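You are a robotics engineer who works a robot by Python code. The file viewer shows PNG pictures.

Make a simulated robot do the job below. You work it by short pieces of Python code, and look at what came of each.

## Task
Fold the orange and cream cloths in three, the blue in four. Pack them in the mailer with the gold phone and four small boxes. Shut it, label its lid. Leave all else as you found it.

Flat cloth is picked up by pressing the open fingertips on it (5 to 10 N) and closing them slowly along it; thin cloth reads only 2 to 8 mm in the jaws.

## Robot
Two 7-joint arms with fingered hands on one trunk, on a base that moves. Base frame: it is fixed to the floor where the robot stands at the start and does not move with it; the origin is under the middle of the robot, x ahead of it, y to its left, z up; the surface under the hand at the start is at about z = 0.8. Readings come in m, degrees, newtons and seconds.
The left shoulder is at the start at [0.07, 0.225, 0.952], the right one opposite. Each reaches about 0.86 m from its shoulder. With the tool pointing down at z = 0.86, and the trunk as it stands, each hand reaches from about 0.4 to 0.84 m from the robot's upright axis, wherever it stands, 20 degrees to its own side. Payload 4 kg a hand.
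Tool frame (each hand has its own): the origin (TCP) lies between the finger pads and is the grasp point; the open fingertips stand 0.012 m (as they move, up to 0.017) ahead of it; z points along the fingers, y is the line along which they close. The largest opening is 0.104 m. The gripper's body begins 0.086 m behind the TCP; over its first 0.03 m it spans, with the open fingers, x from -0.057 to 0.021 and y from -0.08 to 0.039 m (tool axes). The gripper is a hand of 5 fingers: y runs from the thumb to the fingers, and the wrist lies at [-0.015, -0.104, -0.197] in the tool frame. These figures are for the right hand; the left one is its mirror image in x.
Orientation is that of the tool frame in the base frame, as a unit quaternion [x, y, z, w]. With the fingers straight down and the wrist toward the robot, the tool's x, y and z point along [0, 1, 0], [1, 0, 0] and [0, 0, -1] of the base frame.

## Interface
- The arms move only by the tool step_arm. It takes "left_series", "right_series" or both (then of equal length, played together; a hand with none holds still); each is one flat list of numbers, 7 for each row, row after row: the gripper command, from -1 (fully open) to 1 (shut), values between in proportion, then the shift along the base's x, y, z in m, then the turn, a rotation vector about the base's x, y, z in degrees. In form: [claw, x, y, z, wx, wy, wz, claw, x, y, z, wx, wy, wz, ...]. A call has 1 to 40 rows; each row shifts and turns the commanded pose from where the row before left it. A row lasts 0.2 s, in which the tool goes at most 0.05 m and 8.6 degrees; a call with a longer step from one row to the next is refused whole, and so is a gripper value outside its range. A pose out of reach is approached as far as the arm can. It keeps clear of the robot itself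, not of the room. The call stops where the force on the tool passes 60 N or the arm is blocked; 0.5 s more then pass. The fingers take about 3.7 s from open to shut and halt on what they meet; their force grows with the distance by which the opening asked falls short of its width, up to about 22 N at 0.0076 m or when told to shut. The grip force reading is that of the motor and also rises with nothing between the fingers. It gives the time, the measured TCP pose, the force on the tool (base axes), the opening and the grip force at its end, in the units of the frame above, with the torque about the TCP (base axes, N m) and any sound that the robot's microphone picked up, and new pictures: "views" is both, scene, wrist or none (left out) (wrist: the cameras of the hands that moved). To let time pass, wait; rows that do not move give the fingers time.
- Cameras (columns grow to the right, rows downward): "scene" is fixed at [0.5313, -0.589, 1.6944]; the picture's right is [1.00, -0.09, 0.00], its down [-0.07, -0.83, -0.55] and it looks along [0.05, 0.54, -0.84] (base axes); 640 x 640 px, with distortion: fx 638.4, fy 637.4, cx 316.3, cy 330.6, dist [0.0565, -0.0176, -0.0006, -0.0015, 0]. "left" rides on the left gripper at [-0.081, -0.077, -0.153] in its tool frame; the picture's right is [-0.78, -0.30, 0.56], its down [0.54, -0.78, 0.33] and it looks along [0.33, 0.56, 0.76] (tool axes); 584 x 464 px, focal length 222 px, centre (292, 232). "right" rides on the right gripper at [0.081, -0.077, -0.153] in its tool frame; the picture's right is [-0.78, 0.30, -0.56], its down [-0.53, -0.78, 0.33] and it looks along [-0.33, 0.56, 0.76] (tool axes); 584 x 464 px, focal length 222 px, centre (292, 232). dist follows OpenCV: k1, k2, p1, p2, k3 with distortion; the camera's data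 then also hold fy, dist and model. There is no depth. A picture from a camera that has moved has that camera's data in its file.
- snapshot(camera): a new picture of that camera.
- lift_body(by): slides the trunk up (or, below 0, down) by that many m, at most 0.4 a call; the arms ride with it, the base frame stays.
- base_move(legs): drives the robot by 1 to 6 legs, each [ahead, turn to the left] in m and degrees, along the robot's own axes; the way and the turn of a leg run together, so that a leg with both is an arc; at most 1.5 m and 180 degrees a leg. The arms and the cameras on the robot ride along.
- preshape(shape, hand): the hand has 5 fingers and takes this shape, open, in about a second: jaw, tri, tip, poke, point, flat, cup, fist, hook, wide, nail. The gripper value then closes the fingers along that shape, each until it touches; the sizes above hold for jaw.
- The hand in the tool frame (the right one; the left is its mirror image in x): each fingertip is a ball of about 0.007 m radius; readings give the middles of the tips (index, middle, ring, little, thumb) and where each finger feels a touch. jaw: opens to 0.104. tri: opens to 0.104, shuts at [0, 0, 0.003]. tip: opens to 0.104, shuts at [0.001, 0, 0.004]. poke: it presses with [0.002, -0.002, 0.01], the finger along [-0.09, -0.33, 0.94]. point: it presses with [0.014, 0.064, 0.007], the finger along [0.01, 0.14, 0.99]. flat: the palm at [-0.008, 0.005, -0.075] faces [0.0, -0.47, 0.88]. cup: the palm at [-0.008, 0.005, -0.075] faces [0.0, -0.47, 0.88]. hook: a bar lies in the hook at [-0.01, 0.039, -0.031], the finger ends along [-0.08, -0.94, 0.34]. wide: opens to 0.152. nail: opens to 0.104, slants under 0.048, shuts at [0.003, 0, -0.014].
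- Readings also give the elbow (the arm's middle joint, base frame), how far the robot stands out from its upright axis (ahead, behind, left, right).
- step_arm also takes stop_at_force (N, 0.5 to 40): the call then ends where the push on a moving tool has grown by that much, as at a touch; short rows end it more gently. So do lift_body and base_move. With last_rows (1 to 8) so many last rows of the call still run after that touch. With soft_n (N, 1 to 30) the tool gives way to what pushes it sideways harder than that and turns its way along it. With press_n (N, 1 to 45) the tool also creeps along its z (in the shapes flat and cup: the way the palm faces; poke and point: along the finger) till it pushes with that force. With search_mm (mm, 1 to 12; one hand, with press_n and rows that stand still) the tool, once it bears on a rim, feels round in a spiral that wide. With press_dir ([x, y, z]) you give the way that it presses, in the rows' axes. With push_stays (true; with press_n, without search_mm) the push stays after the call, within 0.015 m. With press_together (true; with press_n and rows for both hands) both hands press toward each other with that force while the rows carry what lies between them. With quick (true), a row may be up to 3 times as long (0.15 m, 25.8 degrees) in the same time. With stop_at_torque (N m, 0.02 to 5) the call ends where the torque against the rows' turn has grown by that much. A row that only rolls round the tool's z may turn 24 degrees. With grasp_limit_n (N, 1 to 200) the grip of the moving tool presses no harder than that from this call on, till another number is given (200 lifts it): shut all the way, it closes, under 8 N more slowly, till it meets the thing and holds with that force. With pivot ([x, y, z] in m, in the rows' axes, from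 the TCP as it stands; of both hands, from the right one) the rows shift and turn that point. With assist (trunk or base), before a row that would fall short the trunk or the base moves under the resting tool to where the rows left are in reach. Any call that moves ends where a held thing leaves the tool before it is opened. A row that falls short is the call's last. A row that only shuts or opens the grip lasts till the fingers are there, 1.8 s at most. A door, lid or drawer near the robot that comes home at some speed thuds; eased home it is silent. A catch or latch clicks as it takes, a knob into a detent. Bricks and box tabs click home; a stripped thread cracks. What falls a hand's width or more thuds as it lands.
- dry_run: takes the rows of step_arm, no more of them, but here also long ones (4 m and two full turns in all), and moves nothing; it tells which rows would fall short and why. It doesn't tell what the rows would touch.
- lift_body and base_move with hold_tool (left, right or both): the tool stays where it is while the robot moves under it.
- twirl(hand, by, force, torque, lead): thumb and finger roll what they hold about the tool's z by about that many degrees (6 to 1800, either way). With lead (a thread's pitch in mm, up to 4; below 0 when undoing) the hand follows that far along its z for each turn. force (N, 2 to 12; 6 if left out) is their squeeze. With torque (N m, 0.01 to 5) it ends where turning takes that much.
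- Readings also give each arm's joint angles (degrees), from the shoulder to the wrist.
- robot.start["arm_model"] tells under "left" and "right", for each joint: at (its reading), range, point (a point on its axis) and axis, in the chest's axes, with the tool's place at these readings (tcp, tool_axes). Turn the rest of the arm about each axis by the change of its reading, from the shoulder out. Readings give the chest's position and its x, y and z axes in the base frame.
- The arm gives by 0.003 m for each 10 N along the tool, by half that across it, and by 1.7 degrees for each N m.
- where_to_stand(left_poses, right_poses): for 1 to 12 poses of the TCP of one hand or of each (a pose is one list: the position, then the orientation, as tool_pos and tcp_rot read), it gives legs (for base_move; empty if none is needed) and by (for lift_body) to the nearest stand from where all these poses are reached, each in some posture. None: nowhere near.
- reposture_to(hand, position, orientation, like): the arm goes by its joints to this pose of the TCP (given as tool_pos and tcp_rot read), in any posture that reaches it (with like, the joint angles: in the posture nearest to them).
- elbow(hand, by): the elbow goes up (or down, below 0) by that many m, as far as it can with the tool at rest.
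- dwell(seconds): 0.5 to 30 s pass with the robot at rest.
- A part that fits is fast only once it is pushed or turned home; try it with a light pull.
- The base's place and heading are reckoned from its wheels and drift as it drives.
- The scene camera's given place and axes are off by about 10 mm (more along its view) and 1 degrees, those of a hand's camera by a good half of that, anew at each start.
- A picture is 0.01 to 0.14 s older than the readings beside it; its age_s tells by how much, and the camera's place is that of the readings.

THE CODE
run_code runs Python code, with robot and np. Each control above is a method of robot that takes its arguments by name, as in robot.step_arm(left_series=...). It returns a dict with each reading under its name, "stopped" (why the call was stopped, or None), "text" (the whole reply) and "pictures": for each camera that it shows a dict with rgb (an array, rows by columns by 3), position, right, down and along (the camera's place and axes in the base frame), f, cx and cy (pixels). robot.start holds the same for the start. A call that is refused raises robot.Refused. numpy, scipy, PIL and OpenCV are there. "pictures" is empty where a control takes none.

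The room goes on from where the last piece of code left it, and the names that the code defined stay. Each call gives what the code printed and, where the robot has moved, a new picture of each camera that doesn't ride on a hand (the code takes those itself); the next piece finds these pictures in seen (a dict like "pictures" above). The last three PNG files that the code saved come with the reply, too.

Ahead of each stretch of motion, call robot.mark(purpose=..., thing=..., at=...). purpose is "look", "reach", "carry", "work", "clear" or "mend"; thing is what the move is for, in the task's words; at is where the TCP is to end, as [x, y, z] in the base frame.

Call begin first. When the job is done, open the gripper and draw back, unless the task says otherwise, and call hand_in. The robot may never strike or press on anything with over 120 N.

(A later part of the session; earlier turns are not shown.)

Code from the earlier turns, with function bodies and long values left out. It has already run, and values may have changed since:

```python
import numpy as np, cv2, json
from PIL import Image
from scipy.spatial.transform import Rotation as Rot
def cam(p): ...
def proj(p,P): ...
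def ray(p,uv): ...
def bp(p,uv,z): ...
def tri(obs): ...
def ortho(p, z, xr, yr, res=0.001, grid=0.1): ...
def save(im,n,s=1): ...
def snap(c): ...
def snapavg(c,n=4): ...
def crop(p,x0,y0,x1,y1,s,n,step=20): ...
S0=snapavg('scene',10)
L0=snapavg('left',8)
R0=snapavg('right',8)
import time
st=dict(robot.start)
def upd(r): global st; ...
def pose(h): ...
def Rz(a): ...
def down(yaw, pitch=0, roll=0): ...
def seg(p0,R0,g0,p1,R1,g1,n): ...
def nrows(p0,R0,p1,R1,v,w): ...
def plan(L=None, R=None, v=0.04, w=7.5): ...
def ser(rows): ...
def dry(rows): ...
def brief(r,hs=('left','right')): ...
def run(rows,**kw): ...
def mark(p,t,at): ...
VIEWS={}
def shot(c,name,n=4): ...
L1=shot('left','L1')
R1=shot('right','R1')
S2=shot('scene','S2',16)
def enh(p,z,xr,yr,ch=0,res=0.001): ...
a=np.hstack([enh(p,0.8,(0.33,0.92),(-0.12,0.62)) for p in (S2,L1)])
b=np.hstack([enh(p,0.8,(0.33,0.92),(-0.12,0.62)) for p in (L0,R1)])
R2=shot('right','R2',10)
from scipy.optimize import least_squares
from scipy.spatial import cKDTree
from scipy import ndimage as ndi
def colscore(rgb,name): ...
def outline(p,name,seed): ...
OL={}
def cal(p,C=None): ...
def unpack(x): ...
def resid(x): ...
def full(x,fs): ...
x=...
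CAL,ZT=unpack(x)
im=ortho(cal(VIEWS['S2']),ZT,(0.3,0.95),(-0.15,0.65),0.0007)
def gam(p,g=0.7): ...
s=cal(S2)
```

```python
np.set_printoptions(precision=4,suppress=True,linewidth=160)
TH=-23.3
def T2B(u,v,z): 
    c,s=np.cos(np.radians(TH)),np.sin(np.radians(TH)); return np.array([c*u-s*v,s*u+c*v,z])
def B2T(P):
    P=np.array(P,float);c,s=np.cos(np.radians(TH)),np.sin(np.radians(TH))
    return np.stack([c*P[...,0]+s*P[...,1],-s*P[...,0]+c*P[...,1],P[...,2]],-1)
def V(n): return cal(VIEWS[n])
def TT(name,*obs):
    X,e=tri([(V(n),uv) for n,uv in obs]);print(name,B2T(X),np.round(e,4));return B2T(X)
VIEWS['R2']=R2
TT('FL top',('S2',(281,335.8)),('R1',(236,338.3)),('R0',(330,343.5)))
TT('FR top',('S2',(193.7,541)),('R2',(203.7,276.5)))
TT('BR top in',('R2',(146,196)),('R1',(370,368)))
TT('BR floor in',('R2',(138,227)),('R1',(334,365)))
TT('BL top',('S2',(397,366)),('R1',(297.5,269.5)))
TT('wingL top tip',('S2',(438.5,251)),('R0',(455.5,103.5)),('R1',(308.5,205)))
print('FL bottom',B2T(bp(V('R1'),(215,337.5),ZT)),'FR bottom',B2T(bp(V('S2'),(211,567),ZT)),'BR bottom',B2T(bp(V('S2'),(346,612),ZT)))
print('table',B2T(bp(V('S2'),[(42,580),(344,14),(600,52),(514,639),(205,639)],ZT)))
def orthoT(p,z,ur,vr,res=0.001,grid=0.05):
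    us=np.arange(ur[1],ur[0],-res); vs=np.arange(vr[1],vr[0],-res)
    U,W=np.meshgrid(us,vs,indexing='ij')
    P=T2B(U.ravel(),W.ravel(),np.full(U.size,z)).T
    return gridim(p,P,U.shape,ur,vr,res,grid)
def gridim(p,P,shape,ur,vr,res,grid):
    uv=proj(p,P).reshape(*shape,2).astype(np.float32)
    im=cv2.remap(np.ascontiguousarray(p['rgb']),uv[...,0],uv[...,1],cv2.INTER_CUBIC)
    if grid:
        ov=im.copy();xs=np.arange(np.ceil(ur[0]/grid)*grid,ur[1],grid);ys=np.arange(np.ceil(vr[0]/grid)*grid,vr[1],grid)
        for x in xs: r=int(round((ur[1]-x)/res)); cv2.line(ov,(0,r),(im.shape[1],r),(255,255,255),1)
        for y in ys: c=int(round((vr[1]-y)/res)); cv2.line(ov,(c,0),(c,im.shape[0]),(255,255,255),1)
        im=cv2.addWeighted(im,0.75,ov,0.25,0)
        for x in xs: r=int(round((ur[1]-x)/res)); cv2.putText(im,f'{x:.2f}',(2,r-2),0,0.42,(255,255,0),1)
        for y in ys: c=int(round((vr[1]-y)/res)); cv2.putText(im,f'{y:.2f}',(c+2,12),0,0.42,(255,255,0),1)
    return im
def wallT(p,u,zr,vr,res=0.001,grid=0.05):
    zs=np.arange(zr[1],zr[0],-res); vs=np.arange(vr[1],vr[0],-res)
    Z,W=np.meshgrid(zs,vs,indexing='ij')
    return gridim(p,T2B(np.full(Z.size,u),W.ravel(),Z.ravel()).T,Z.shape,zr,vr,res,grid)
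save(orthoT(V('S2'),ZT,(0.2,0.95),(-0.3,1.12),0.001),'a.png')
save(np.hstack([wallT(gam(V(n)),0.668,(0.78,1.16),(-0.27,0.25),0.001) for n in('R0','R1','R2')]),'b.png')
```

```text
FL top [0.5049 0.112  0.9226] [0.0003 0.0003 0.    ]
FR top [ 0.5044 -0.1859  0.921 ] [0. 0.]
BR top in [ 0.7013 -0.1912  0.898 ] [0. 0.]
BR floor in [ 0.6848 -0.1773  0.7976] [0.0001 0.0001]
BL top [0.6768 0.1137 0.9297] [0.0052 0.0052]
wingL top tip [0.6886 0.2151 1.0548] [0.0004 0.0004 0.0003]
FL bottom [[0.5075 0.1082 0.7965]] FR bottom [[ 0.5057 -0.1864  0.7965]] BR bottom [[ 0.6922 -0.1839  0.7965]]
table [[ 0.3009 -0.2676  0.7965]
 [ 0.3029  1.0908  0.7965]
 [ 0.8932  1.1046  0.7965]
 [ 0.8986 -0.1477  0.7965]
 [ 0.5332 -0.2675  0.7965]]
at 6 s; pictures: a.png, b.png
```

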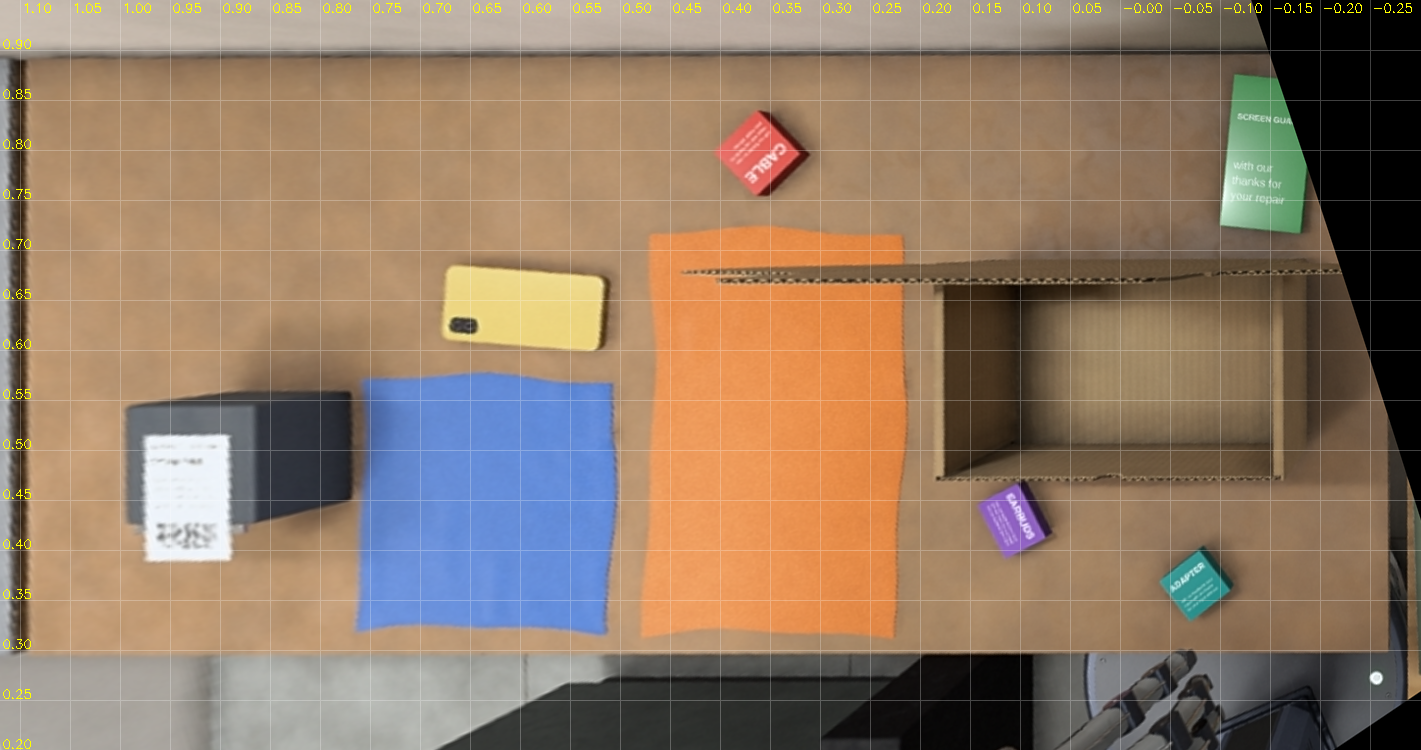

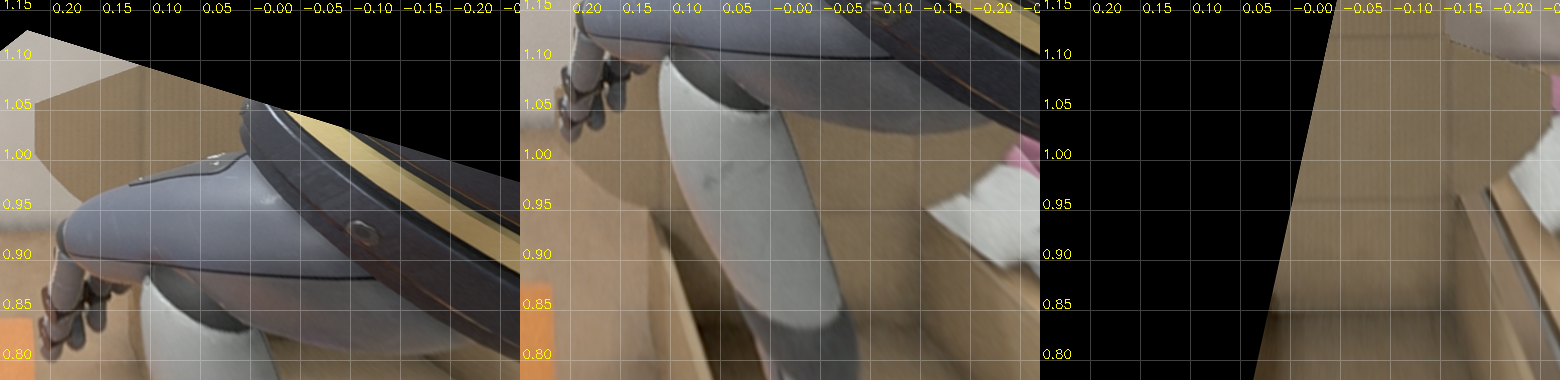

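```python
save(np.hstack([wallT(gam(V(n)),0.689,(0.78,1.26),(-0.32,0.25),0.001) for n in('R0','R1','R2')]),'a.png')
im=np.vstack([np.hstack([np.array(Image.fromarray(VIEWS['L2']['rgb'][170:260,385:495]).resize((880,720),Image.BICUBIC)),np.array(Image.fromarray(VIEWS['L1']['rgb'][180:270,245:325]).resize((640,720),Image.BICUBIC))])])
save(im,'b.png')
save(np.hstack([ortho(V(n),0.2,(-0.1,0.6),(-0.45,0.65),0.0022) for n in('S0','L1','R2')]),'c.png')
```

```text
at 6 s; pictures: a.png, b.png, c.png
```

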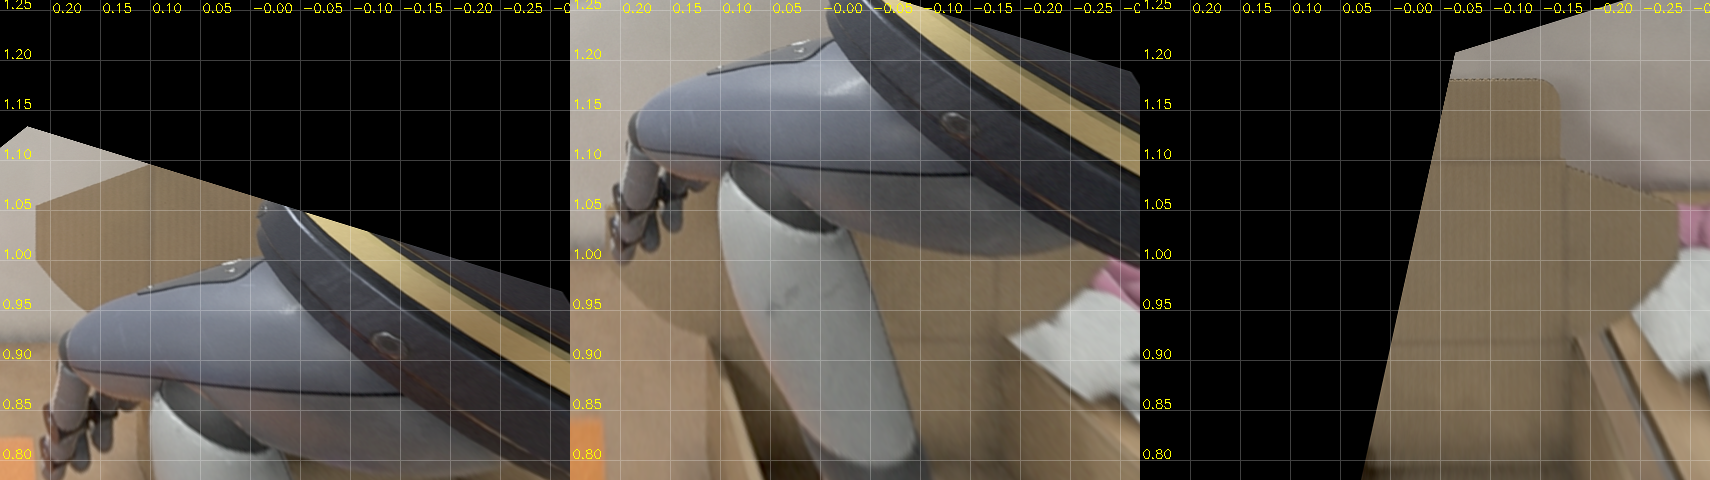

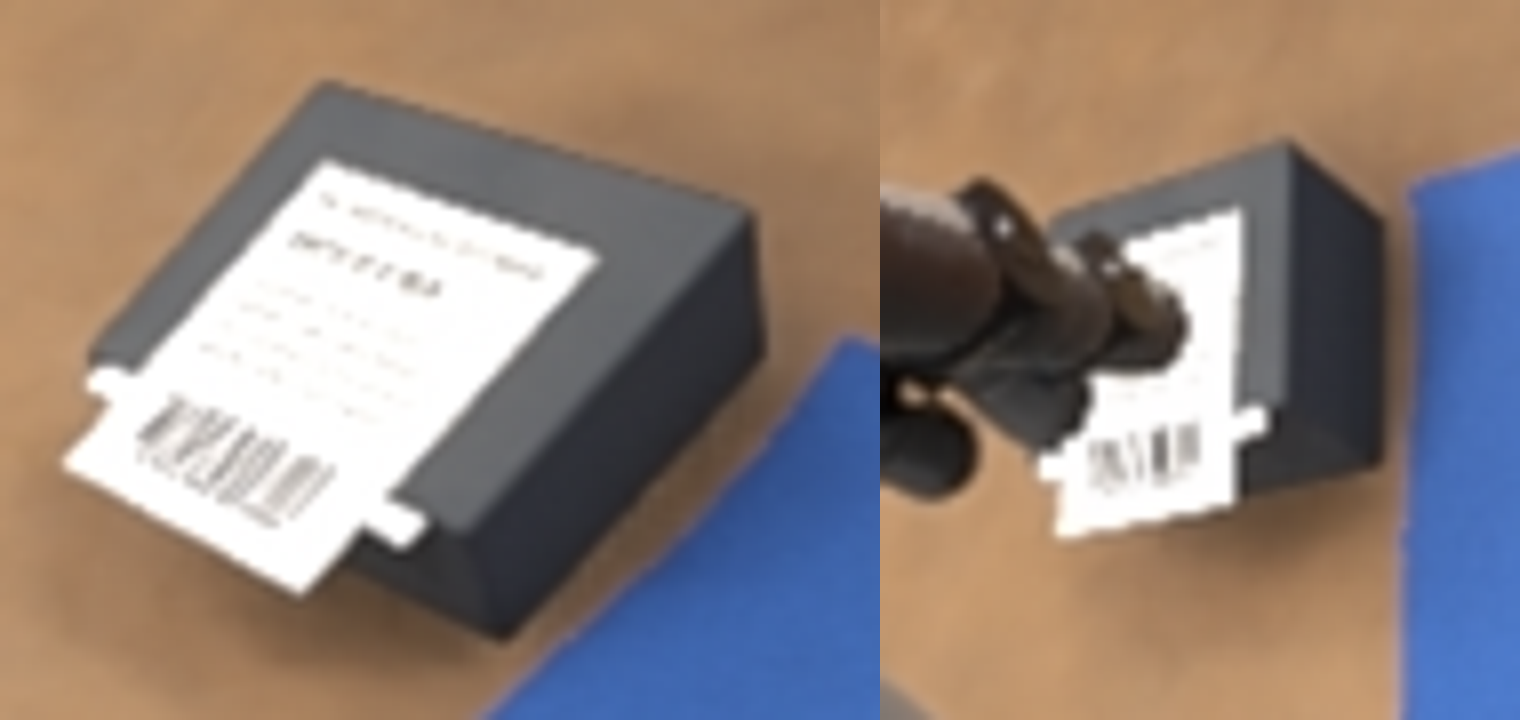

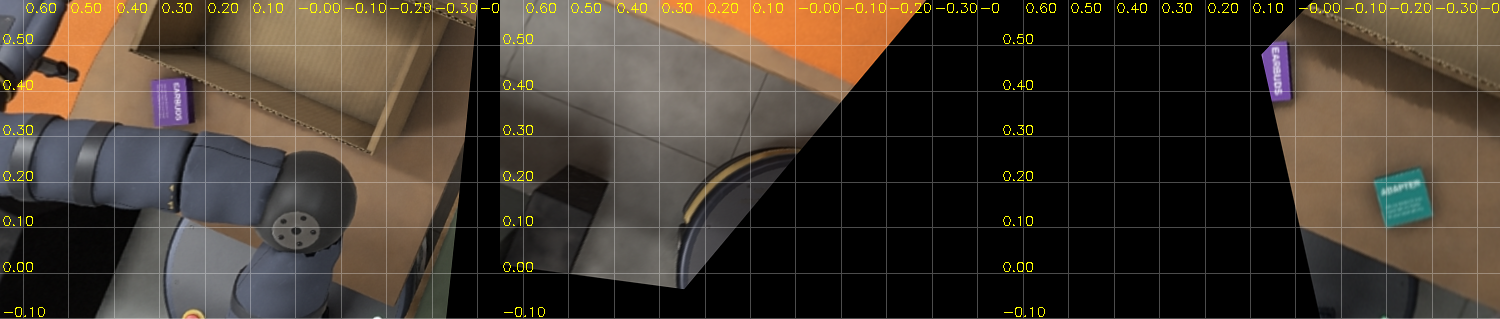

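```python
AM=robot.start['arm_model']
def rodr(a,t):
    K=np.array([[0,-a[2],a[1]],[a[2],0,-a[0]],[-a[1],a[0],0]]);return np.eye(3)+np.sin(t)*K+(1-np.cos(t))*K@K
ARM={}
for h in AM:
    m=AM[h];ax=np.array(m['axis']);ax/=np.linalg.norm(ax,axis=1,keepdims=True)
    U,_,Vt=np.linalg.svd(np.array(m['tool_axes']).T)
    ARM[h]=dict(q0=np.radians(m['at']),lim=np.radians(m['range']),pt=np.array(m['point']),ax=ax,tcp=np.array(m['tcp']),Rt=U@Vt)
def fk(h,q):
    A=ARM[h];R=np.eye(3);t=np.zeros(3);P=[];X=[]
    for i in range(7):
        P.append(R@A['pt'][i]+t);X.append(R@A['ax'][i])
        Ri=rodr(A['ax'][i],q[i]-A['q0'][i]);t=t+R@(A['pt'][i]-Ri@A['pt'][i]);R=R@Ri
    return R@A['tcp']+t,R@A['Rt'],np.array(P),np.array(X)
def ik(h,p,Rm,q,it=60,center=0.3):
    A=ARM[h];q=q.copy();lo,hi=A['lim'].T;mid=(lo+hi)/2
    for k in range(it):
        pp,RR,P,X=fk(h,q)
        e=np.r_[p-pp,0.3*cv2.Rodrigues(Rm@RR.T)[0].ravel()]
        J=np.vstack([np.cross(X,pp-P).T,0.3*X.T])
        Ji=J.T@np.linalg.inv(J@J.T+1e-4*np.eye(6))
        g=np.exp(-(q-lo)/0.25)-np.exp(-(hi-q)/0.25)
        dq=Ji@e+(center*(np.eye(7)-Ji@J)@g if k<it-6 else 0)
        s=np.abs(dq).max()
        if s>0.3:dq*=0.3/s
        q=np.clip(q+dq,lo,hi)
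    pp,RR,P,X=fk(h,q)
    err=np.linalg.norm(p-pp)+0.3*np.linalg.norm(cv2.Rodrigues(Rm@RR.T)[0])
    return q,err,np.degrees(np.minimum(q-lo,hi-q)),P
def dT(yaw,pitch=0,roll=0): return down(yaw+TH,pitch,roll)
def tochest(stand,pT,R):
    u,v,hd,zc=stand; Rc=Rz(hd+TH); c=T2B(u,v,zc)
    return Rc.inv().apply(T2B(*pT)-c),(Rc.inv()*R).as_matrix()
QS={'left':np.radians([90,60,-50,95,60,-80,26]),'right':np.radians([90,60,-50,95,-60,80,-26])}
def check(stand,h,poses,q=None,pr=True):
    q=QS[h] if q is None else q;worst=99
    for pT,R in poses:
        p,Rm=tochest(stand,pT,R);q,err,mg,P=ik(h,p,Rm,q,it=30)
        u,v,hd,zc=stand;toT=lambda a:B2T(Rz(hd+TH).apply(a)+T2B(u,v,zc))
        m=mg.min() if err<0.002 else -err*1000;worst=min(worst,m)
        if pr: print(h,np.round(pT,3),'m %.0f j%d'%(m,mg.argmin()+1),'q',np.degrees(q).round(),'elb',toT(P[3]).round(2),'wr',toT(P[5]).round(2),'wr_c',P[5].round(2))
    return worst
for h in('left','right'):
    p,Rm,P,X=fk(h,np.radians(st[h+'_joint angles']));print(p+st['chest position'],st[h+'_tool_pos'])
z=0.81
TASK={'right':[((0.335,0.25,z),dT(20)),((0.45,0.25,0.92),dT(20)),((0.57,0.25,z),dT(20)),((0.70,0.25,z),dT(20)),((0.335,0.54,z),dT(40)),((0.55,0.54,z),dT(40))],
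      'left':[((0.335,0.45,z),dT(-10)),((0.45,0.45,0.92),dT(-10)),((0.57,0.45,z),dT(-10)),((0.70,0.45,z),dT(-10)),((0.335,0.74,z),dT(0)),((0.55,0.74,z),dT(0))]}
for stand in [(0,0,23.3,1.17),(0.03,0.16,35,1.17),(0.03,0.16,35,1.27)]:
    print(stand)
    for h in TASK: check(stand,h,TASK[h])
```

```text
[0.5008 0.5502 1.2197] [0.5005, 0.5505, 1.2195]
[ 0.3591 -0.3003  1.1996] [0.3591, -0.2999, 1.1995]
(0, 0, 23.3, 1.17)
right [0.335 0.25  0.81 ] m 19 j2 q [  83.   -4. -114.  105. -136.   88.  -57.] elb [ 0.44 -0.01  1.12] wr [0.24 0.2  1.01] wr_c [ 0.3   0.09 -0.16]
right [0.45 0.25 0.92] m 31 j2 q [  98.    8. -108.  102. -123.   79.  -75.] elb [ 0.46 -0.08  1.21] wr [0.36 0.2  1.12] wr_c [ 0.41  0.04 -0.05]
right [0.57 0.25 0.81] m 31 j5 q [  83.   10. -109.   77. -133.   62.  -90.] elb [ 0.47 -0.09  1.12] wr [0.48 0.2  1.01] wr_c [ 0.52 -0.   -0.16]
right [0.7  0.25 0.81] m 26 j2 q [  78.    3. -102.   41. -120.   48. -121.] elb [ 0.45 -0.05  1.1 ] wr [0.61 0.2  1.01] wr_c [ 0.64 -0.06 -0.16]
right [0.335 0.54  0.81 ] m -392 j2 q [  68.  -23.  -99.   24. -136.   59. -113.] elb [0.35 0.06 1.06] wr [0.45 0.34 0.96] wr_c [ 0.55  0.13 -0.21]
right [0.55 0.54 0.81] m -145 j2 q [  75.  -23. -106.   24. -120.   43. -125.] elb [0.36 0.07 1.09] wr [0.47 0.34 1.  ] wr_c [ 0.57  0.13 -0.17]
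left [0.335 0.45  0.81 ] m 33 j4 q [ 45.  71. -67. 111.  63. -40.  10.] elb [-0.06  0.55  1.09] wr [0.23 0.48 1.01] wr_c [ 0.41  0.35 -0.16]
left [0.45 0.45 0.92] m 47 j4 q [ 64.  54. -64.  97.  72. -60.   6.] elb [0.05 0.55 1.09] wr [0.35 0.48 1.12] wr_c [ 0.51  0.31 -0.05]
left [0.57 0.45 0.81] m 53 j2 q [ 63.  30. -68.  59.  72. -48. -10.] elb [0.16 0.48 1.04] wr [0.47 0.48 1.01] wr_c [ 0.62  0.26 -0.16]
left [0.7  0.45 0.81] m -78 j4 q [ 70.   6. -68.  19.  84. -45. -31.] elb [0.26 0.37 1.06] wr [0.55 0.45 0.99] wr_c [ 0.68  0.19 -0.18]
left [0.335 0.74  0.81 ] m 45 j4 q [ 54.  59. -58.  47. 106. -52. -52.] elb [0.01 0.55 1.07] wr [0.23 0.76 1.01] wr_c [ 0.51  0.6  -0.16]
left [0.55 0.74 0.81] m -107 j4 q [ 68.  31. -62.  19.  97. -52. -51.] elb [0.17 0.48 1.07] wr [0.4  0.68 1.  ] wr_c [ 0.63  0.47 -0.17]
(0.03, 0.16, 35, 1.17)
right [0.335 0.25  0.81 ] m 2 j4 q [  86.   15. -133.  142. -146.  101.  -27.] elb [0.52 0.14 1.13] wr [0.24 0.2  1.01] wr_c [ 0.2  -0.09 -0.16]
right [0.45 0.25 0.92] m 0 j4 q [ 103.   46. -117.  144. -133.   88.  -62.] elb [ 0.54 -0.03  1.22] wr [0.36 0.2  1.12] wr_c [ 0.29 -0.15 -0.05]
right [0.57 0.25 0.81] m 14 j5 q [  80.   55. -111.  119. -150.   70.  -81.] elb [ 0.53 -0.08  1.13] wr [0.48 0.2  1.01] wr_c [ 0.39 -0.22 -0.16]
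right [0.7  0.25 0.81] m 26 j5 q [  79.   54. -103.   95. -138.   54. -102.] elb [ 0.53 -0.08  1.12] wr [0.61 0.2  1.01] wr_c [ 0.5  -0.3  -0.16]
right [0.335 0.54  0.81 ] m 18 j2 q [  80.   -5. -110.   91. -138.   78.  -76.] elb [0.45 0.24 1.11] wr [0.26 0.46 1.01] wr_c [ 0.37  0.11 -0.16]
right [0.55 0.54 0.81] m 33 j5 q [  81.   10. -107.   72. -131.   55. -103.] elb [0.5  0.17 1.11] wr [0.48 0.46 1.01] wr_c [ 0.54 -0.01 -0.16]
left [0.335 0.45  0.81 ] m 20 j4 q [ 49.  45. -77. 124.  36. -60.  36.] elb [-0.01  0.67  1.01] wr [0.23 0.48 1.01] wr_c [ 0.35  0.15 -0.16]
left [0.45 0.45 0.92] m 36 j4 q [ 70.  30. -75. 108.  55. -67.  32.] elb [0.1  0.67 1.07] wr [0.35 0.48 1.12] wr_c [ 0.45  0.08 -0.05]
left [0.57 0.45 0.81] m 34 j2 q [ 65.  11. -81.  71.  55. -50.  18.] elb [0.18 0.59 1.04] wr [0.47 0.48 1.01] wr_c [ 0.55  0.01 -0.16]
left [0.7  0.45 0.81] m -56 j2 q [ 72. -23. -75.   2.  83. -41. -26.] elb [0.27 0.43 1.08] wr [0.56 0.49 0.99] wr_c [ 0.63 -0.04 -0.18]
left [0.335 0.74  0.81 ] m -1814 j1 q [ 170.  -23.  -19.    2.  137. -115. -172.] elb [0.06 0.29 1.47] wr [0.18 0.23 1.75] wr_c [ 0.16 -0.03  0.58]
left [0.55 0.74 0.81] m -1849 j1 q [ 170.  -23.  -33.    2.  121. -115. -172.] elb [0.07 0.29 1.47] wr [0.18 0.23 1.75] wr_c [ 0.16 -0.03  0.58]
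(0.03, 0.16, 35, 1.27)
right [0.335 0.25  0.81 ] m 4 j5 q [  72.   15. -139.  127. -160.   96.  -29.] elb [0.5  0.13 1.16] wr [0.24 0.2  1.01] wr_c [ 0.2  -0.09 -0.26]
right [0.45 0.25 0.92] m 8 j4 q [  85.   43. -122.  136. -153.   87.  -59.] elb [ 0.54 -0.02  1.24] wr [0.36 0.2  1.12] wr_c [ 0.29 -0.15 -0.15]
right [0.57 0.25 0.81] m 3 j5 q [  70.   48. -115.  107. -161.   62.  -73.] elb [ 0.53 -0.05  1.18] wr [0.48 0.2  1.01] wr_c [ 0.39 -0.22 -0.26]
right [0.7  0.25 0.81] m 16 j5 q [  69.   47. -106.   83. -148.   45.  -94.] elb [ 0.53 -0.05  1.18] wr [0.61 0.2  1.01] wr_c [ 0.5  -0.3  -0.26]
right [0.335 0.54  0.81 ] m 16 j2 q [  70.   -7. -117.   79. -147.   70.  -73.] elb [0.43 0.24 1.15] wr [0.26 0.46 1.01] wr_c [ 0.37  0.11 -0.26]
right [0.55 0.54 0.81] m 26 j5 q [  71.    4. -110.   57. -138.   46. -101.] elb [0.47 0.19 1.16] wr [0.48 0.46 1.01] wr_c [ 0.54 -0.01 -0.26]
left [0.335 0.45  0.81 ] m 33 j4 q [ 39.  41. -80. 111.  26. -48.  34.] elb [-0.02  0.65  1.07] wr [0.23 0.48 1.01] wr_c [ 0.35  0.15 -0.26]
left [0.45 0.45 0.92] m 41 j4 q [ 58.  29. -77. 103.  45. -59.  30.] elb [0.09 0.65 1.12] wr [0.35 0.48 1.12] wr_c [ 0.45  0.08 -0.15]
left [0.57 0.45 0.81] m 29 j2 q [ 57.   6. -81.  56.  53. -40.  11.] elb [0.18 0.55 1.09] wr [0.47 0.48 1.01] wr_c [ 0.55  0.01 -0.26]
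left [0.7  0.45 0.81] m -93 j2 q [ 61. -14. -90.  22.  81. -31. -12.] elb [0.24 0.46 1.12] wr [0.52 0.46 0.99] wr_c [ 0.58 -0.04 -0.28]
left [0.335 0.74  0.81 ] m 50 j3 q [ 63.  53. -97.  76.  92. -23. -18.] elb [-0.03  0.7   1.17] wr [0.23 0.76 1.01] wr_c [ 0.51  0.37 -0.26]
left [0.55 0.74 0.81] m -45 j4 q [ 65.   3. -73.   2. 108. -40. -58.] elb [0.21 0.55 1.13] wr [0.42 0.73 1.  ] wr_c [ 0.65  0.24 -0.27]
at 6 s; pictures: none, as the robot has not moved
```

```python
QA={'left':np.radians([60,50,-70,95,60,-60,10]),'right':np.radians([85,30,-105,95,-130,70,-80])}
QB=np.radians([60,50,-70,95,60,-60,10])
def best(stand,h,pT,R,q0=None):
    p,Rm=tochest(stand,pT,R);q,err,mg,P=ik(h,p,Rm,QA[h] if q0 is None else q0,it=22,center=0.25)
    return (mg.min() if err<0.003 else -min(err*1000,99)),np.hypot(*P[5][:2])
z=0.81
OR={'right':[((0.335,0.25,z),dT(35)),((0.45,0.25,0.92),dT(35)),((0.70,0.25,z),dT(25))],
    'left':[((0.335,0.45,z),dT(-20)),((0.70,0.45,z),dT(-10))]}
BL={'right':[((0.335,0.54,z),dT(40)),((0.55,0.54,z),dT(40))],'left':[((0.335,0.73,z),dT(0)),((0.55,0.73,z),dT(0))]}
BX=[((0.52,0.45,z),dT(90)),((0.60,-0.14,1.06),dT(90)),((0.60,0.07,z),dT(90))]
t0=time.time()
for u in(0.0,0.05):
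  for v in(0.08,0.16):
    for hd in(5,15,25):
      for zc in(1.12,1.22):
        s=(u,v,hd,zc)
        f=lambda L,h,q=None:[int(best(s,h,*a,q)[0]) for a in L]
        print(s,'OR r',f(OR['right'],'right'),'rB',f(OR['right'],'right',QB),'l',f(OR['left'],'left'),'wr %.2f'%best(s,'right',*OR['right'][0])[1],'| BL',f(BL['right'],'right'),f(BL['left'],'left'),'| BX',f(BX,'right'),f(BX,'right',QB))
print(time.time()-t0)
def P7(pT,R): return [*map(float,T2B(*pT)),*map(float,R.as_quat())]
print(robot.where_to_stand(left_poses=[P7(*a) for a in OR['left']],right_poses=[P7(*a) for a in OR['right']])['text'])
print(robot.where_to_stand(left_poses=[P7(*a) for a in OR['left']+BL['left']],right_poses=[P7(*a) for a in OR['right']+BL['right']])['text'])
```

```text
(0.0, 0.08, 5, 1.12) OR r [20, 29, 10] rB [20, 28, 10] l [11, 52] wr 0.28 | BL [-99, -99] [38, 47] | BX [-99, -99, -99] [-99, 19, 49]
(0.0, 0.08, 5, 1.22) OR r [11, 27, -41] rB [27, 29, -34] l [21, 38] wr 0.28 | BL [-99, -99] [13, 30] | BX [-99, -99, -99] [-99, 28, 44]
(0.0, 0.08, 15, 1.12) OR r [21, 30, 31] rB [16, 25, 30] l [16, 31] wr 0.28 | BL [-99, -99] [58, 32] | BX [-99, -99, -99] [3, 19, 52]
(0.0, 0.08, 15, 1.22) OR r [10, 27, 25] rB [27, 30, 24] l [26, -40] wr 0.28 | BL [-99, -99] [51, -20] | BX [-99, -99, -99] [-30, 30, 60]
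(0.0, 0.08, 25, 1.12) OR r [14, 22, 42] rB [12, 22, 47] l [22, -32] wr 0.28 | BL [-30, -99] [64, -17] | BX [-99, -99, -99] [23, 18, 52]
(0.0, 0.08, 25, 1.22) OR r [8, 24, 37] rB [23, 25, 43] l [32, -75] wr 0.28 | BL [-81, -99] [66, -55] | BX [-99, -99, -99] [18, 34, 61]
(0.0, 0.16, 5, 1.12) OR r [14, 27, 27] rB [14, 27, 27] l [2, 55] wr 0.26 | BL [-99, -99] [37, 69] | BX [-99, -99, -99] [6, 14, 46]
(0.0, 0.16, 5, 1.22) OR r [4, 26, 21] rB [25, 30, 21] l [13, 48] wr 0.26 | BL [-99, -99] [46, 58] | BX [-99, -99, -99] [-44, 22, 53]
(0.0, 0.16, 15, 1.12) OR r [8, 18, 43] rB [8, 18, 44] l [8, 36] wr 0.26 | BL [0, 0] [40, 59] | BX [-99, -99, -99] [23, 13, 50]
(0.0, 0.16, 15, 1.22) OR r [1, 21, 40] rB [19, 21, 39] l [19, 22] wr 0.26 | BL [-9, -99] [49, 47] | BX [-99, -99, -99] [19, 24, 58]
(0.0, 0.16, 25, 1.12) OR r [1, 10, 40] rB [1, 10, 50] l [15, -20] wr 0.26 | BL [11, 18] [46, 44] | BX [-99, -99, -99] [39, 12, 51]
(0.0, 0.16, 25, 1.22) OR r [-10, 13, 32] rB [13, 13, 56] l [25, -51] wr 0.26 | BL [9, 13] [55, 26] | BX [-99, -99, -99] [36, 29, 56]
(0.05, 0.08, 5, 1.12) OR r [15, 27, 19] rB [14, 25, 19] l [5, 62] wr 0.23 | BL [-99, -99] [35, 60] | BX [-99, -99, -99] [-99, 22, 52]
(0.05, 0.08, 5, 1.22) OR r [9, 25, 13] rB [25, 28, 14] l [16, 59] wr 0.23 | BL [-99, -99] [16, 49] | BX [-99, -99, -99] [-99, 31, 51]
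(0.05, 0.08, 15, 1.12) OR r [18, 24, 35] rB [9, 21, 35] l [9, 51] wr 0.23 | BL [-99, -99] [48, 51] | BX [-99, -99, -99] [9, 21, 48]
(0.05, 0.08, 15, 1.22) OR r [10, 25, 31] rB [21, 24, 31] l [19, 44] wr 0.23 | BL [-99, -99] [38, 37] | BX [-99, -99, -84] [3, 34, 58]
(0.05, 0.08, 25, 1.12) OR r [12, 16, 36] rB [5, 16, 44] l [15, 32] wr 0.23 | BL [-81, -17] [57, 36] | BX [-64, -99, -99] [25, 23, 40]
(0.05, 0.08, 25, 1.22) OR r [10, 19, 28] rB [17, 19, 46] l [25, 5] wr 0.23 | BL [-99, -99] [61, 5] | BX [-99, -99, -99] [22, 39, 49]
(0.05, 0.16, 5, 1.12) OR r [9, 19, 33] rB [9, 19, 33] l [-67, 58] wr 0.21 | BL [-99, -99] [32, 61] | BX [-99, -99, -99] [11, 16, 50]
(0.05, 0.16, 5, 1.22) OR r [3, 22, 29] rB [20, 22, 29] l [8, 59] wr 0.21 | BL [-99, -99] [41, 70] | BX [-99, -99, -99] [7, 25, 58]
(0.05, 0.16, 15, 1.12) OR r [4, 11, 38] rB [4, 11, 47] l [0, 47] wr 0.21 | BL [-39, 4] [35, 66] | BX [-86, -99, -99] [26, 15, 46]
(0.05, 0.16, 15, 1.22) OR r [2, 14, 29] rB [15, 14, 44] l [12, 42] wr 0.21 | BL [-47, -24] [44, 62] | BX [-99, -99, -99] [23, 29, 55]
(0.05, 0.16, 25, 1.12) OR r [-19, 3, 34] rB [-17, 3, 46] l [6, 29] wr 0.21 | BL [6, 19] [40, 61] | BX [-13, -99, -99] [40, 17, 39]
(0.05, 0.16, 25, 1.22) OR r [1, 7, 23] rB [10, 7, 56] l [17, 22] wr 0.21 | BL [5, 15] [49, 49] | BX [-29, -99, -99] [37, 33, 48]
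1.891355037689209
legs: [[0.225, 0.0]]
by: 0.1
legs: None
by: None
at 6 s; pictures: scene
```

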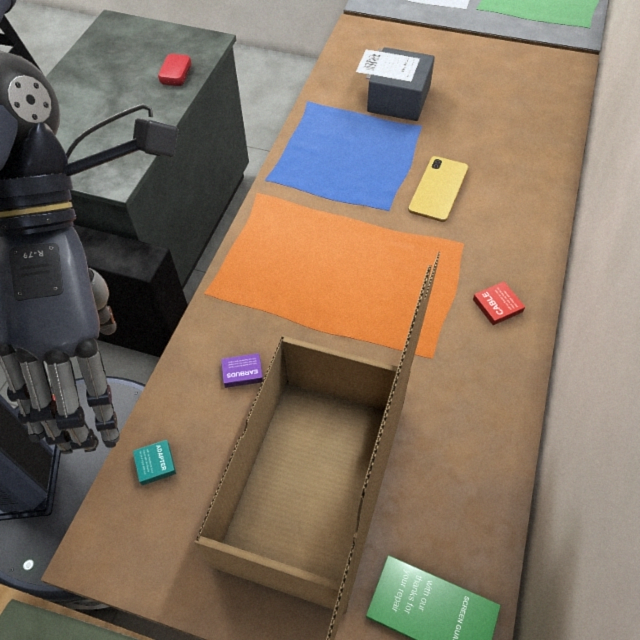

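```python
STAND1=(0.01,0.15,15,1.172)
def curstand():
    x,y,hd=st['robot x, y, heading'];c=B2T(st['chest position']);return (c[0],c[1],hd-TH,c[2])
def fromchest(stand,p,Rm):
    u,v,hd,zc=stand;Rc=Rz(hd+TH);return Rc.apply(p)+T2B(u,v,zc),Rc*Rot.from_matrix(Rm)
rdyR=tochest(STAND1,(0.36,0.24,1.02),dT(30));rdyL=tochest(STAND1,(0.36,0.46,1.02),dT(-20))
qR,err,mg,P=ik('right',*rdyR,QB,it=80);print(np.degrees(qR),err,mg)
q0=np.radians(st['right_joint angles']);cs=curstand();print(cs)
for s in np.linspace(0,1,11):
    p,Rm,P,X=fk('right',q0+(qR-q0)*s);f=lambda a:B2T(fromchest(cs,a,Rm)[0]).round(2)
    print(round(s,1),'tcp',f(p),'wr',f(P[5]),'elb',f(P[3]))
print('ladder',B2T(bp(V('S2'),[(42,78),(5,75)],0)),B2T(bp(V('L2'),[(222,395),(235,445)],0)))
crop(gam(S0),0,60,200,460,3,'a.png')
```

```text
[ 116.7589   21.639  -101.1926  137.698    69.1819  -78.7744  105.8327] 3.0046792742103074e-16 [53.2411 44.639  45.8074  6.302  94.8181 36.2256 66.1673]
(np.float64(0.00043240417803696283), np.float64(0.0005128612159407051), 23.3, np.float64(1.1717))
0.0 tcp [ 0.45 -0.13  1.2 ] wr [ 0.38 -0.03  1.39] elb [ 0.31 -0.34  1.41]
0.1 tcp [ 0.41 -0.05  1.15] wr [ 0.37 -0.02  1.37] elb [ 0.33 -0.32  1.41]
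0.2 tcp [0.36 0.04 1.13] wr [0.36 0.   1.35] elb [ 0.35 -0.3   1.41]
0.3 tcp [0.31 0.11 1.13] wr [0.36 0.02 1.33] elb [ 0.36 -0.28  1.41]
0.4 tcp [0.27 0.17 1.15] wr [0.35 0.03 1.31] elb [ 0.38 -0.27  1.4 ]
0.5 tcp [0.27 0.21 1.16] wr [0.33 0.04 1.29] elb [ 0.39 -0.25  1.39]
0.6 tcp [0.28 0.24 1.16] wr [0.32 0.05 1.27] elb [ 0.41 -0.23  1.38]
0.7 tcp [0.3  0.25 1.14] wr [0.31 0.06 1.25] elb [ 0.42 -0.21  1.36]
0.8 tcp [0.32 0.24 1.1 ] wr [0.29 0.06 1.24] elb [ 0.43 -0.2   1.35]
0.9 tcp [0.33 0.2  1.06] wr [0.28 0.06 1.23] elb [ 0.44 -0.18  1.33]
1.0 tcp [0.33 0.14 1.02] wr [0.26 0.06 1.22] elb [ 0.45 -0.16  1.31]
ladder [[-1.1399  1.5497  0.    ]
 [-1.2958  1.5193  0.    ]] [[-1.1183  1.5256  0.    ]
 [-1.1043  1.1949  0.    ]]
at 6 s; pictures: a.png
```

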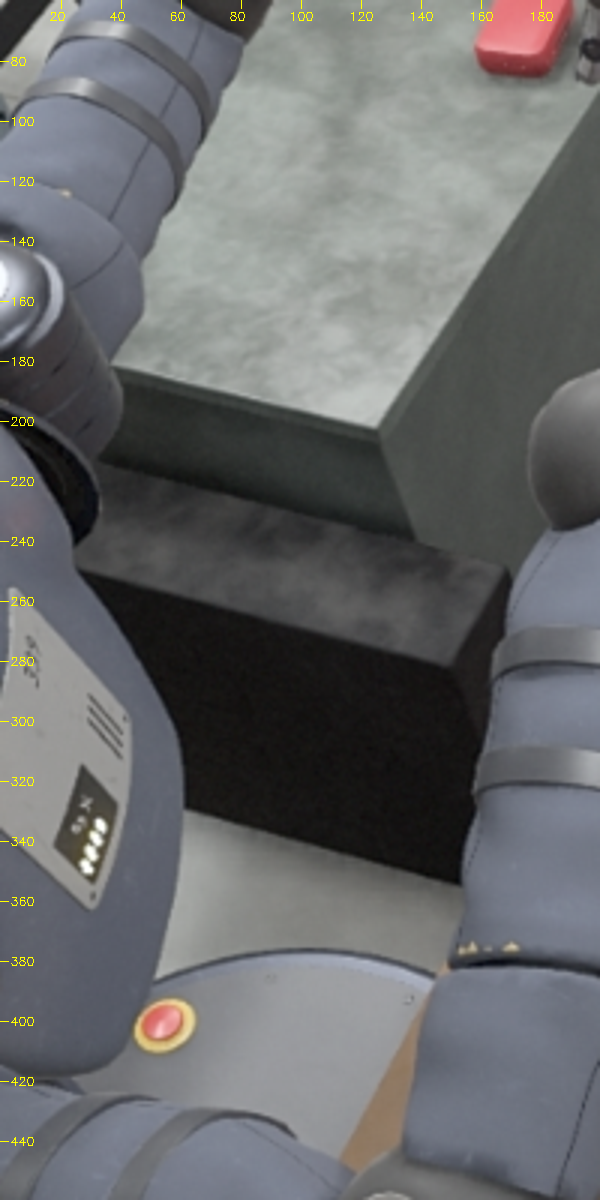

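```python
STAND1=(0.0,0.148,15,1.172)
cs=curstand()
rdyR=tochest(STAND1,(0.37,0.23,1.04),dT(30));rdyL=tochest(STAND1,(0.37,0.47,1.04),dT(-20))
qR,err,mg,P=ik('right',*rdyR,np.radians([80,30,-85,130,50,-75,50]),it=12,center=0.02);print(np.degrees(qR),err,mg)
pR,RR=fromchest(cs,*rdyR);pL,RL=fromchest(cs,*rdyL)
mark('reach','orange cloth',T2B(0.37,0.23,1.04))
r=upd(robot.reposture_to(hand='right',position=pR.tolist(),orientation=RR.as_quat().tolist(),like=np.degrees(qR).tolist()));brief(r,['right'])
rows=plan(L=[(pL,RL,0.0)])
d=robot.dry_run(**ser(rows));print(d['text'])
if 'short' not in d['text']:
    r=run(rows);print(r['left_fingertips'])
```

```text
[  88.1469   24.6481  -73.2355  135.9762   62.486  -104.0962   88.2259] 7.850462293418876e-17 [ 81.8531  47.6481  73.7645   8.0238 101.514   10.9038  83.7741]
t 11.9 stopped: None
  right pos [0.3788, -0.0157, 1.0391] q [0.609, 0.793, -0.001, -0.001] F [1.8, 0.9, 1.0] w 0.1037 gf 0.1 J [87.1, 24.3, -72.6, 136.0, 61.9, -104.9, 87.9] elb [0.379, -0.343, 1.163]
  | robot x, y, heading: [-0.0021, 0.0021, 0.0]
  | chest position: [0.0002, 0.0003, 1.1725]
every row is in reach
left fingertips at the last pose, as now bent (base frame): [[0.486, 0.178, 1.037], [0.496, 0.191, 1.036], [0.507, 0.205, 1.04], [0.513, 0.219, 1.059], [0.393, 0.249, 1.038]]
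t 14.7 stopped: None
  left pos [0.4415, 0.2157, 1.0398] q [0.886, 0.463, 0.001, 0.002] F [0.7, 0.0, 0.6] w 0.0517 gf 0.2 J [73.7, 70.8, -57.7, 130.0, 82.0, -72.0, 24.1] elb [0.192, 0.531, 1.147]
  | left joints allow a turn about the tool's z of: [200.0, -160.0]
  | robot x, y, heading: [-0.0021, 0.0021, 0.0]
  | chest position: [-0.0002, 0.0004, 1.1718]
[[-0.0064, 0.0319, 0.0038], [0.0102, 0.0337, 0.0042], [0.0279, 0.0342, 0.0005], [0.0437, 0.035, -0.0128], [-0.0005, -0.0348, 0.0032]]
at 15 s; pictures: scene
```

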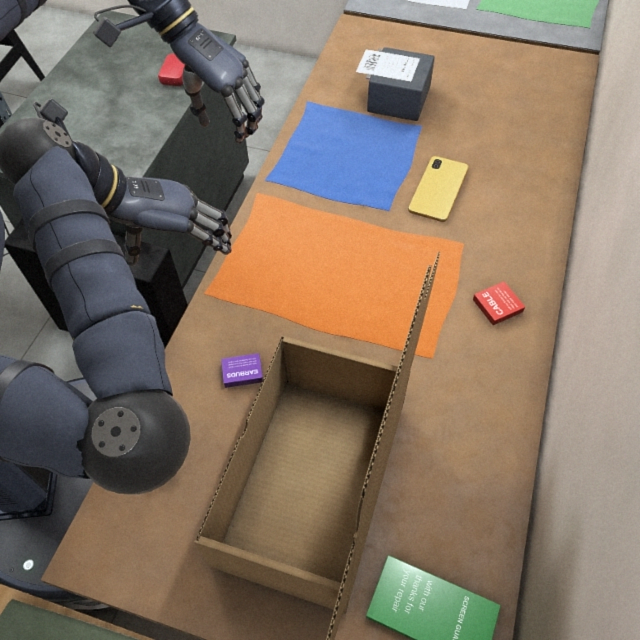

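```python
S3=shot('scene','S3',6);L3=shot('left','L3',6);R3=shot('right','R3',6)
S3['hands']={h:(pose(h),np.array(st[h+'_fingertips'])) for h in('left','right')}
mark('reach','orange cloth',T2B(0.37,0.23,1.04))
r=upd(robot.base_move(legs=[[0,66.7],[0.148,0],[0,-75]]));brief(r)
print(curstand())
S4=shot('scene','S4',6);L4=shot('left','L4',6);R4=shot('right','R4',6)
S4['hands']={h:(pose(h),np.array(st[h+'_fingertips'])) for h in('left','right')}
save(np.vstack([np.hstack([L3['rgb'],R3['rgb']]),np.hstack([L4['rgb'],R4['rgb']])]),'a.png',1.3)
def tipsW(hs,h): (p,R),f=hs[h];return p+R.apply(f)
im=np.array(Image.fromarray(S3['rgb'][60:300,100:300]).resize((800,960),Image.BICUBIC))
for h in('left','right'):
    for q in proj(V('S3'),tipsW(S3['hands'],h)): cv2.circle(im,(int((q[0]-100+.5)*4),int((q[1]-60+.5)*4)),18,(255,0,0),1)
save(im,'b.png')
```

```text
t 22.0 stopped: None
  left pos [0.5388, 0.2703, 1.0396] q [0.923, 0.384, 0.0, 0.002] F [0.0, -0.4, -2.0] w 0.0515 gf 0.2 J [73.6, 70.7, -57.6, 129.9, 82.1, -72.1, 24.0] elb [0.348, 0.624, 1.147]
  right pos [0.4374, 0.0526, 1.0392] q [0.674, 0.738, -0.001, 0.0] F [0.1, -0.1, 1.7] w 0.1037 gf 0.0 J [87.2, 24.4, -72.5, 135.9, 62.1, -104.9, 87.6] elb [0.38, -0.269, 1.163]
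  | robot x, y, heading: [0.0669, 0.1363, -10.0]
  | chest position: [0.0666, 0.1344, 1.1718]
(np.float64(0.008007213452987133), np.float64(0.14978252412320436), 13.3, np.float64(1.1718))
at 22 s; pictures: scene, a.png, b.png
```

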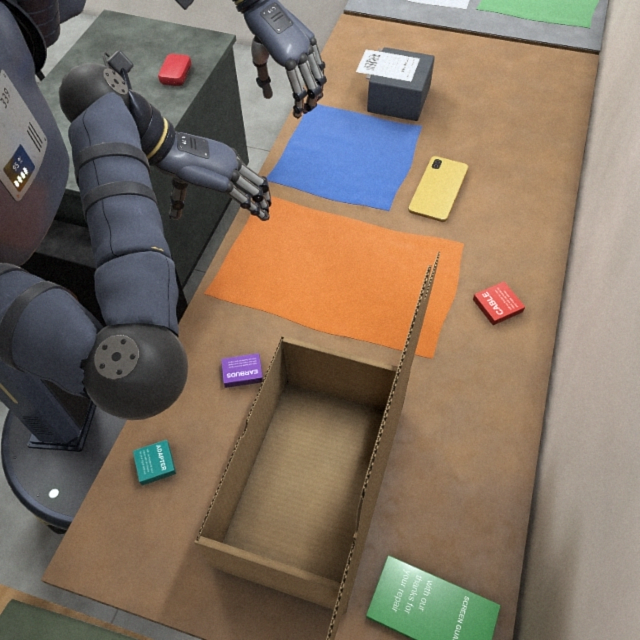

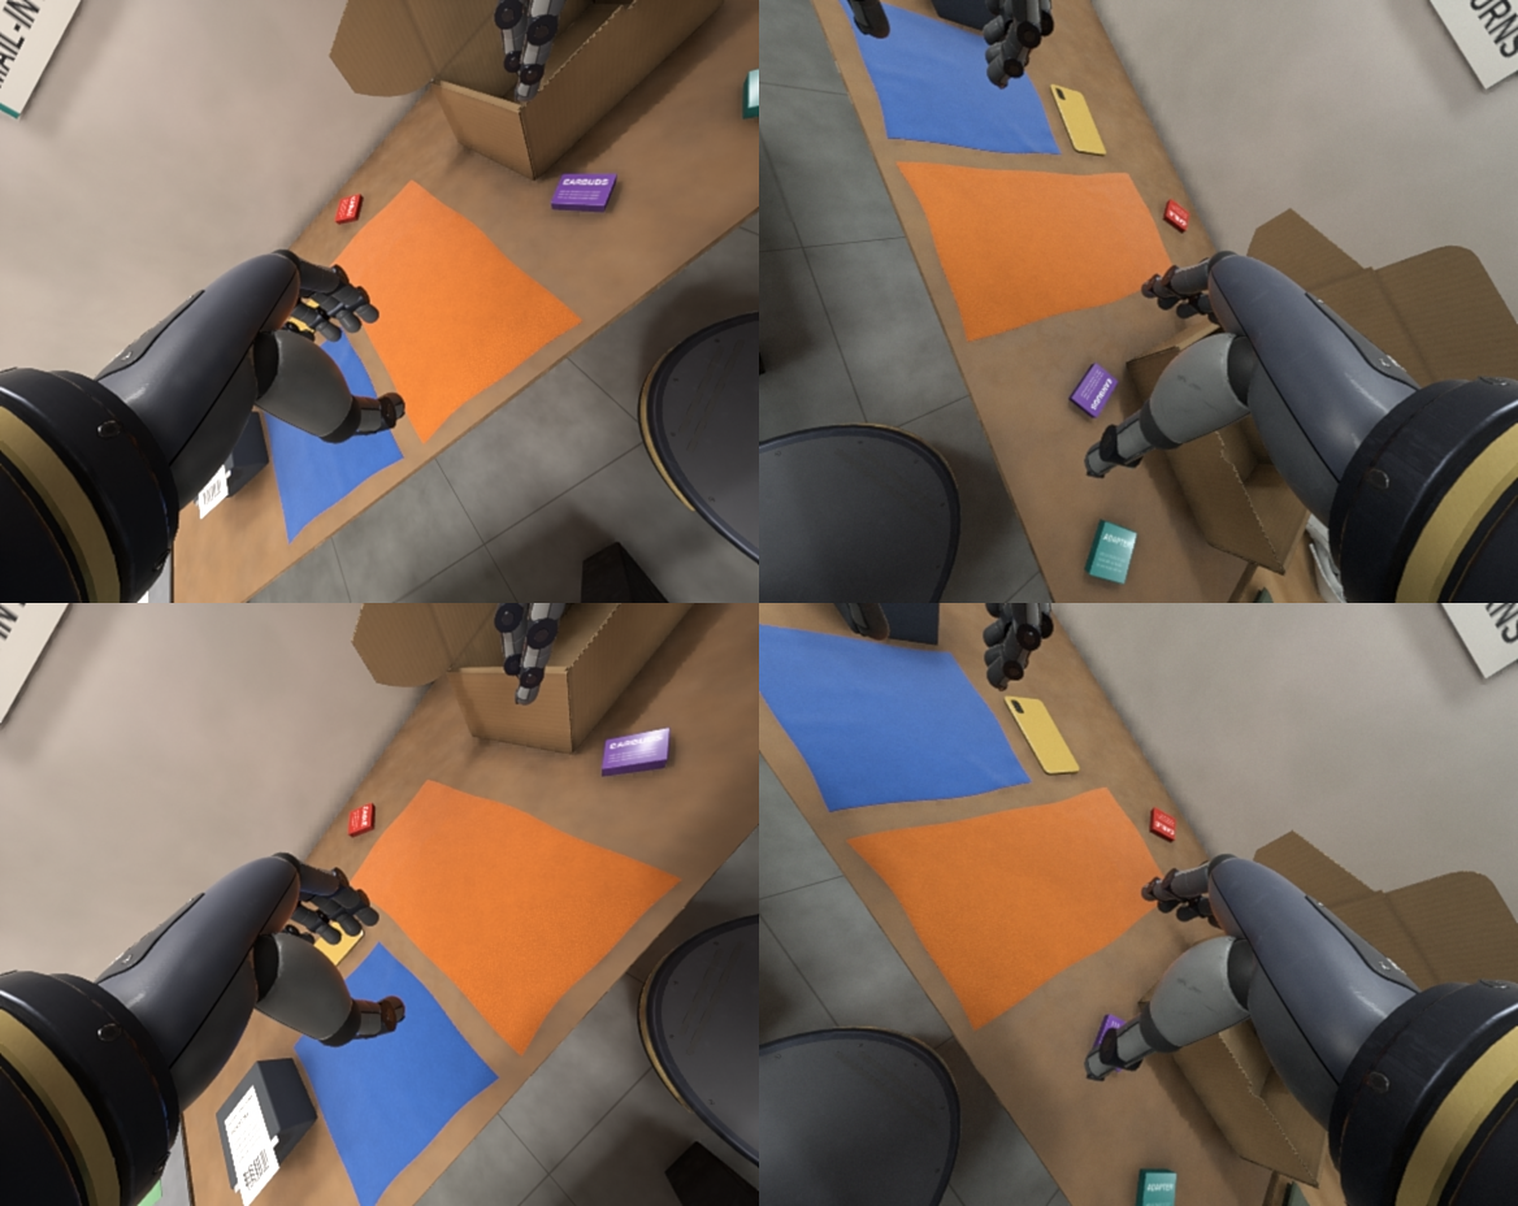

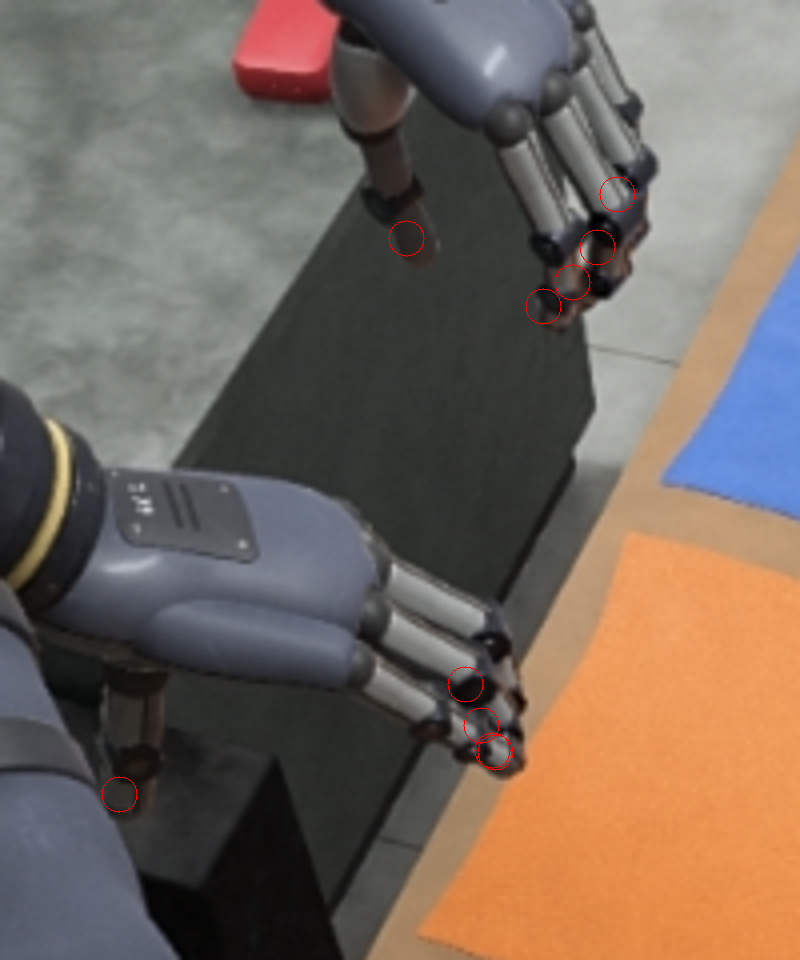

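```python
def ownproj(p):
    h=p['hand'];return proj(cal(p),p['tcp'][0]+p['tcp'][1].apply(p['tips']))
for nm in('L0','R0'): VIEWS[nm]['tips']=np.array(robot.start[VIEWS[nm]['hand']+'_fingertips'])
for nm in('L3','R3'): VIEWS[nm]['tips']=S3['hands'][VIEWS[nm]['hand']][1]
ims=[]
for nm,(x0,y0) in(('L3',(210,190)),('R3',(235,190))):
    p=VIEWS[nm];im=np.array(Image.fromarray(gam(p,0.6)['rgb'][y0:y0+190,x0:x0+125]).resize((125*5,190*5),Image.BICUBIC))
    P=p['tcp'][0]+p['tcp'][1].apply(p['tips'])
    for q,X in zip(ownproj(p),P): cv2.circle(im,(int((q[0]-x0+.5)*5),int((q[1]-y0+.5)*5)),int(5*221.6*0.007/np.linalg.norm(X-p['position'])),(255,0,0),1)
    print(nm,ownproj(p));ims.append(im)
save(np.hstack(ims),'a.png')
for nm in('L3','R3','L4','R4'):
    for col,seed in (('orange',[0.55,0.15,0.8]),('blue',[0.56,0.40,0.8])):
        OL[nm,col],ins=outline(VIEWS[nm],col,seed);print(nm,col,len(OL[nm,col]),round(ins,2))
```

```text
L3 [[282.9143 242.7194]
 [269.5888 250.179 ]
 [253.7415 257.8263]
 [232.3331 261.8782]
 [300.008  315.4043]]
R3 [[300.844  220.8771]
 [313.1595 231.0895]
 [327.9554 237.7845]
 [351.3286 242.0206]
 [262.4132 352.5077]]
L3 orange 2098 0.58
L3 blue 1239 0.87
R3 orange 2315 0.52
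R3 blue 2016 0.77
L4 orange 2319 0.6
L4 blue 2108 0.99
R4 orange 2394 0.55
R4 blue 1950 0.9
at 22 s; pictures: a.png
```

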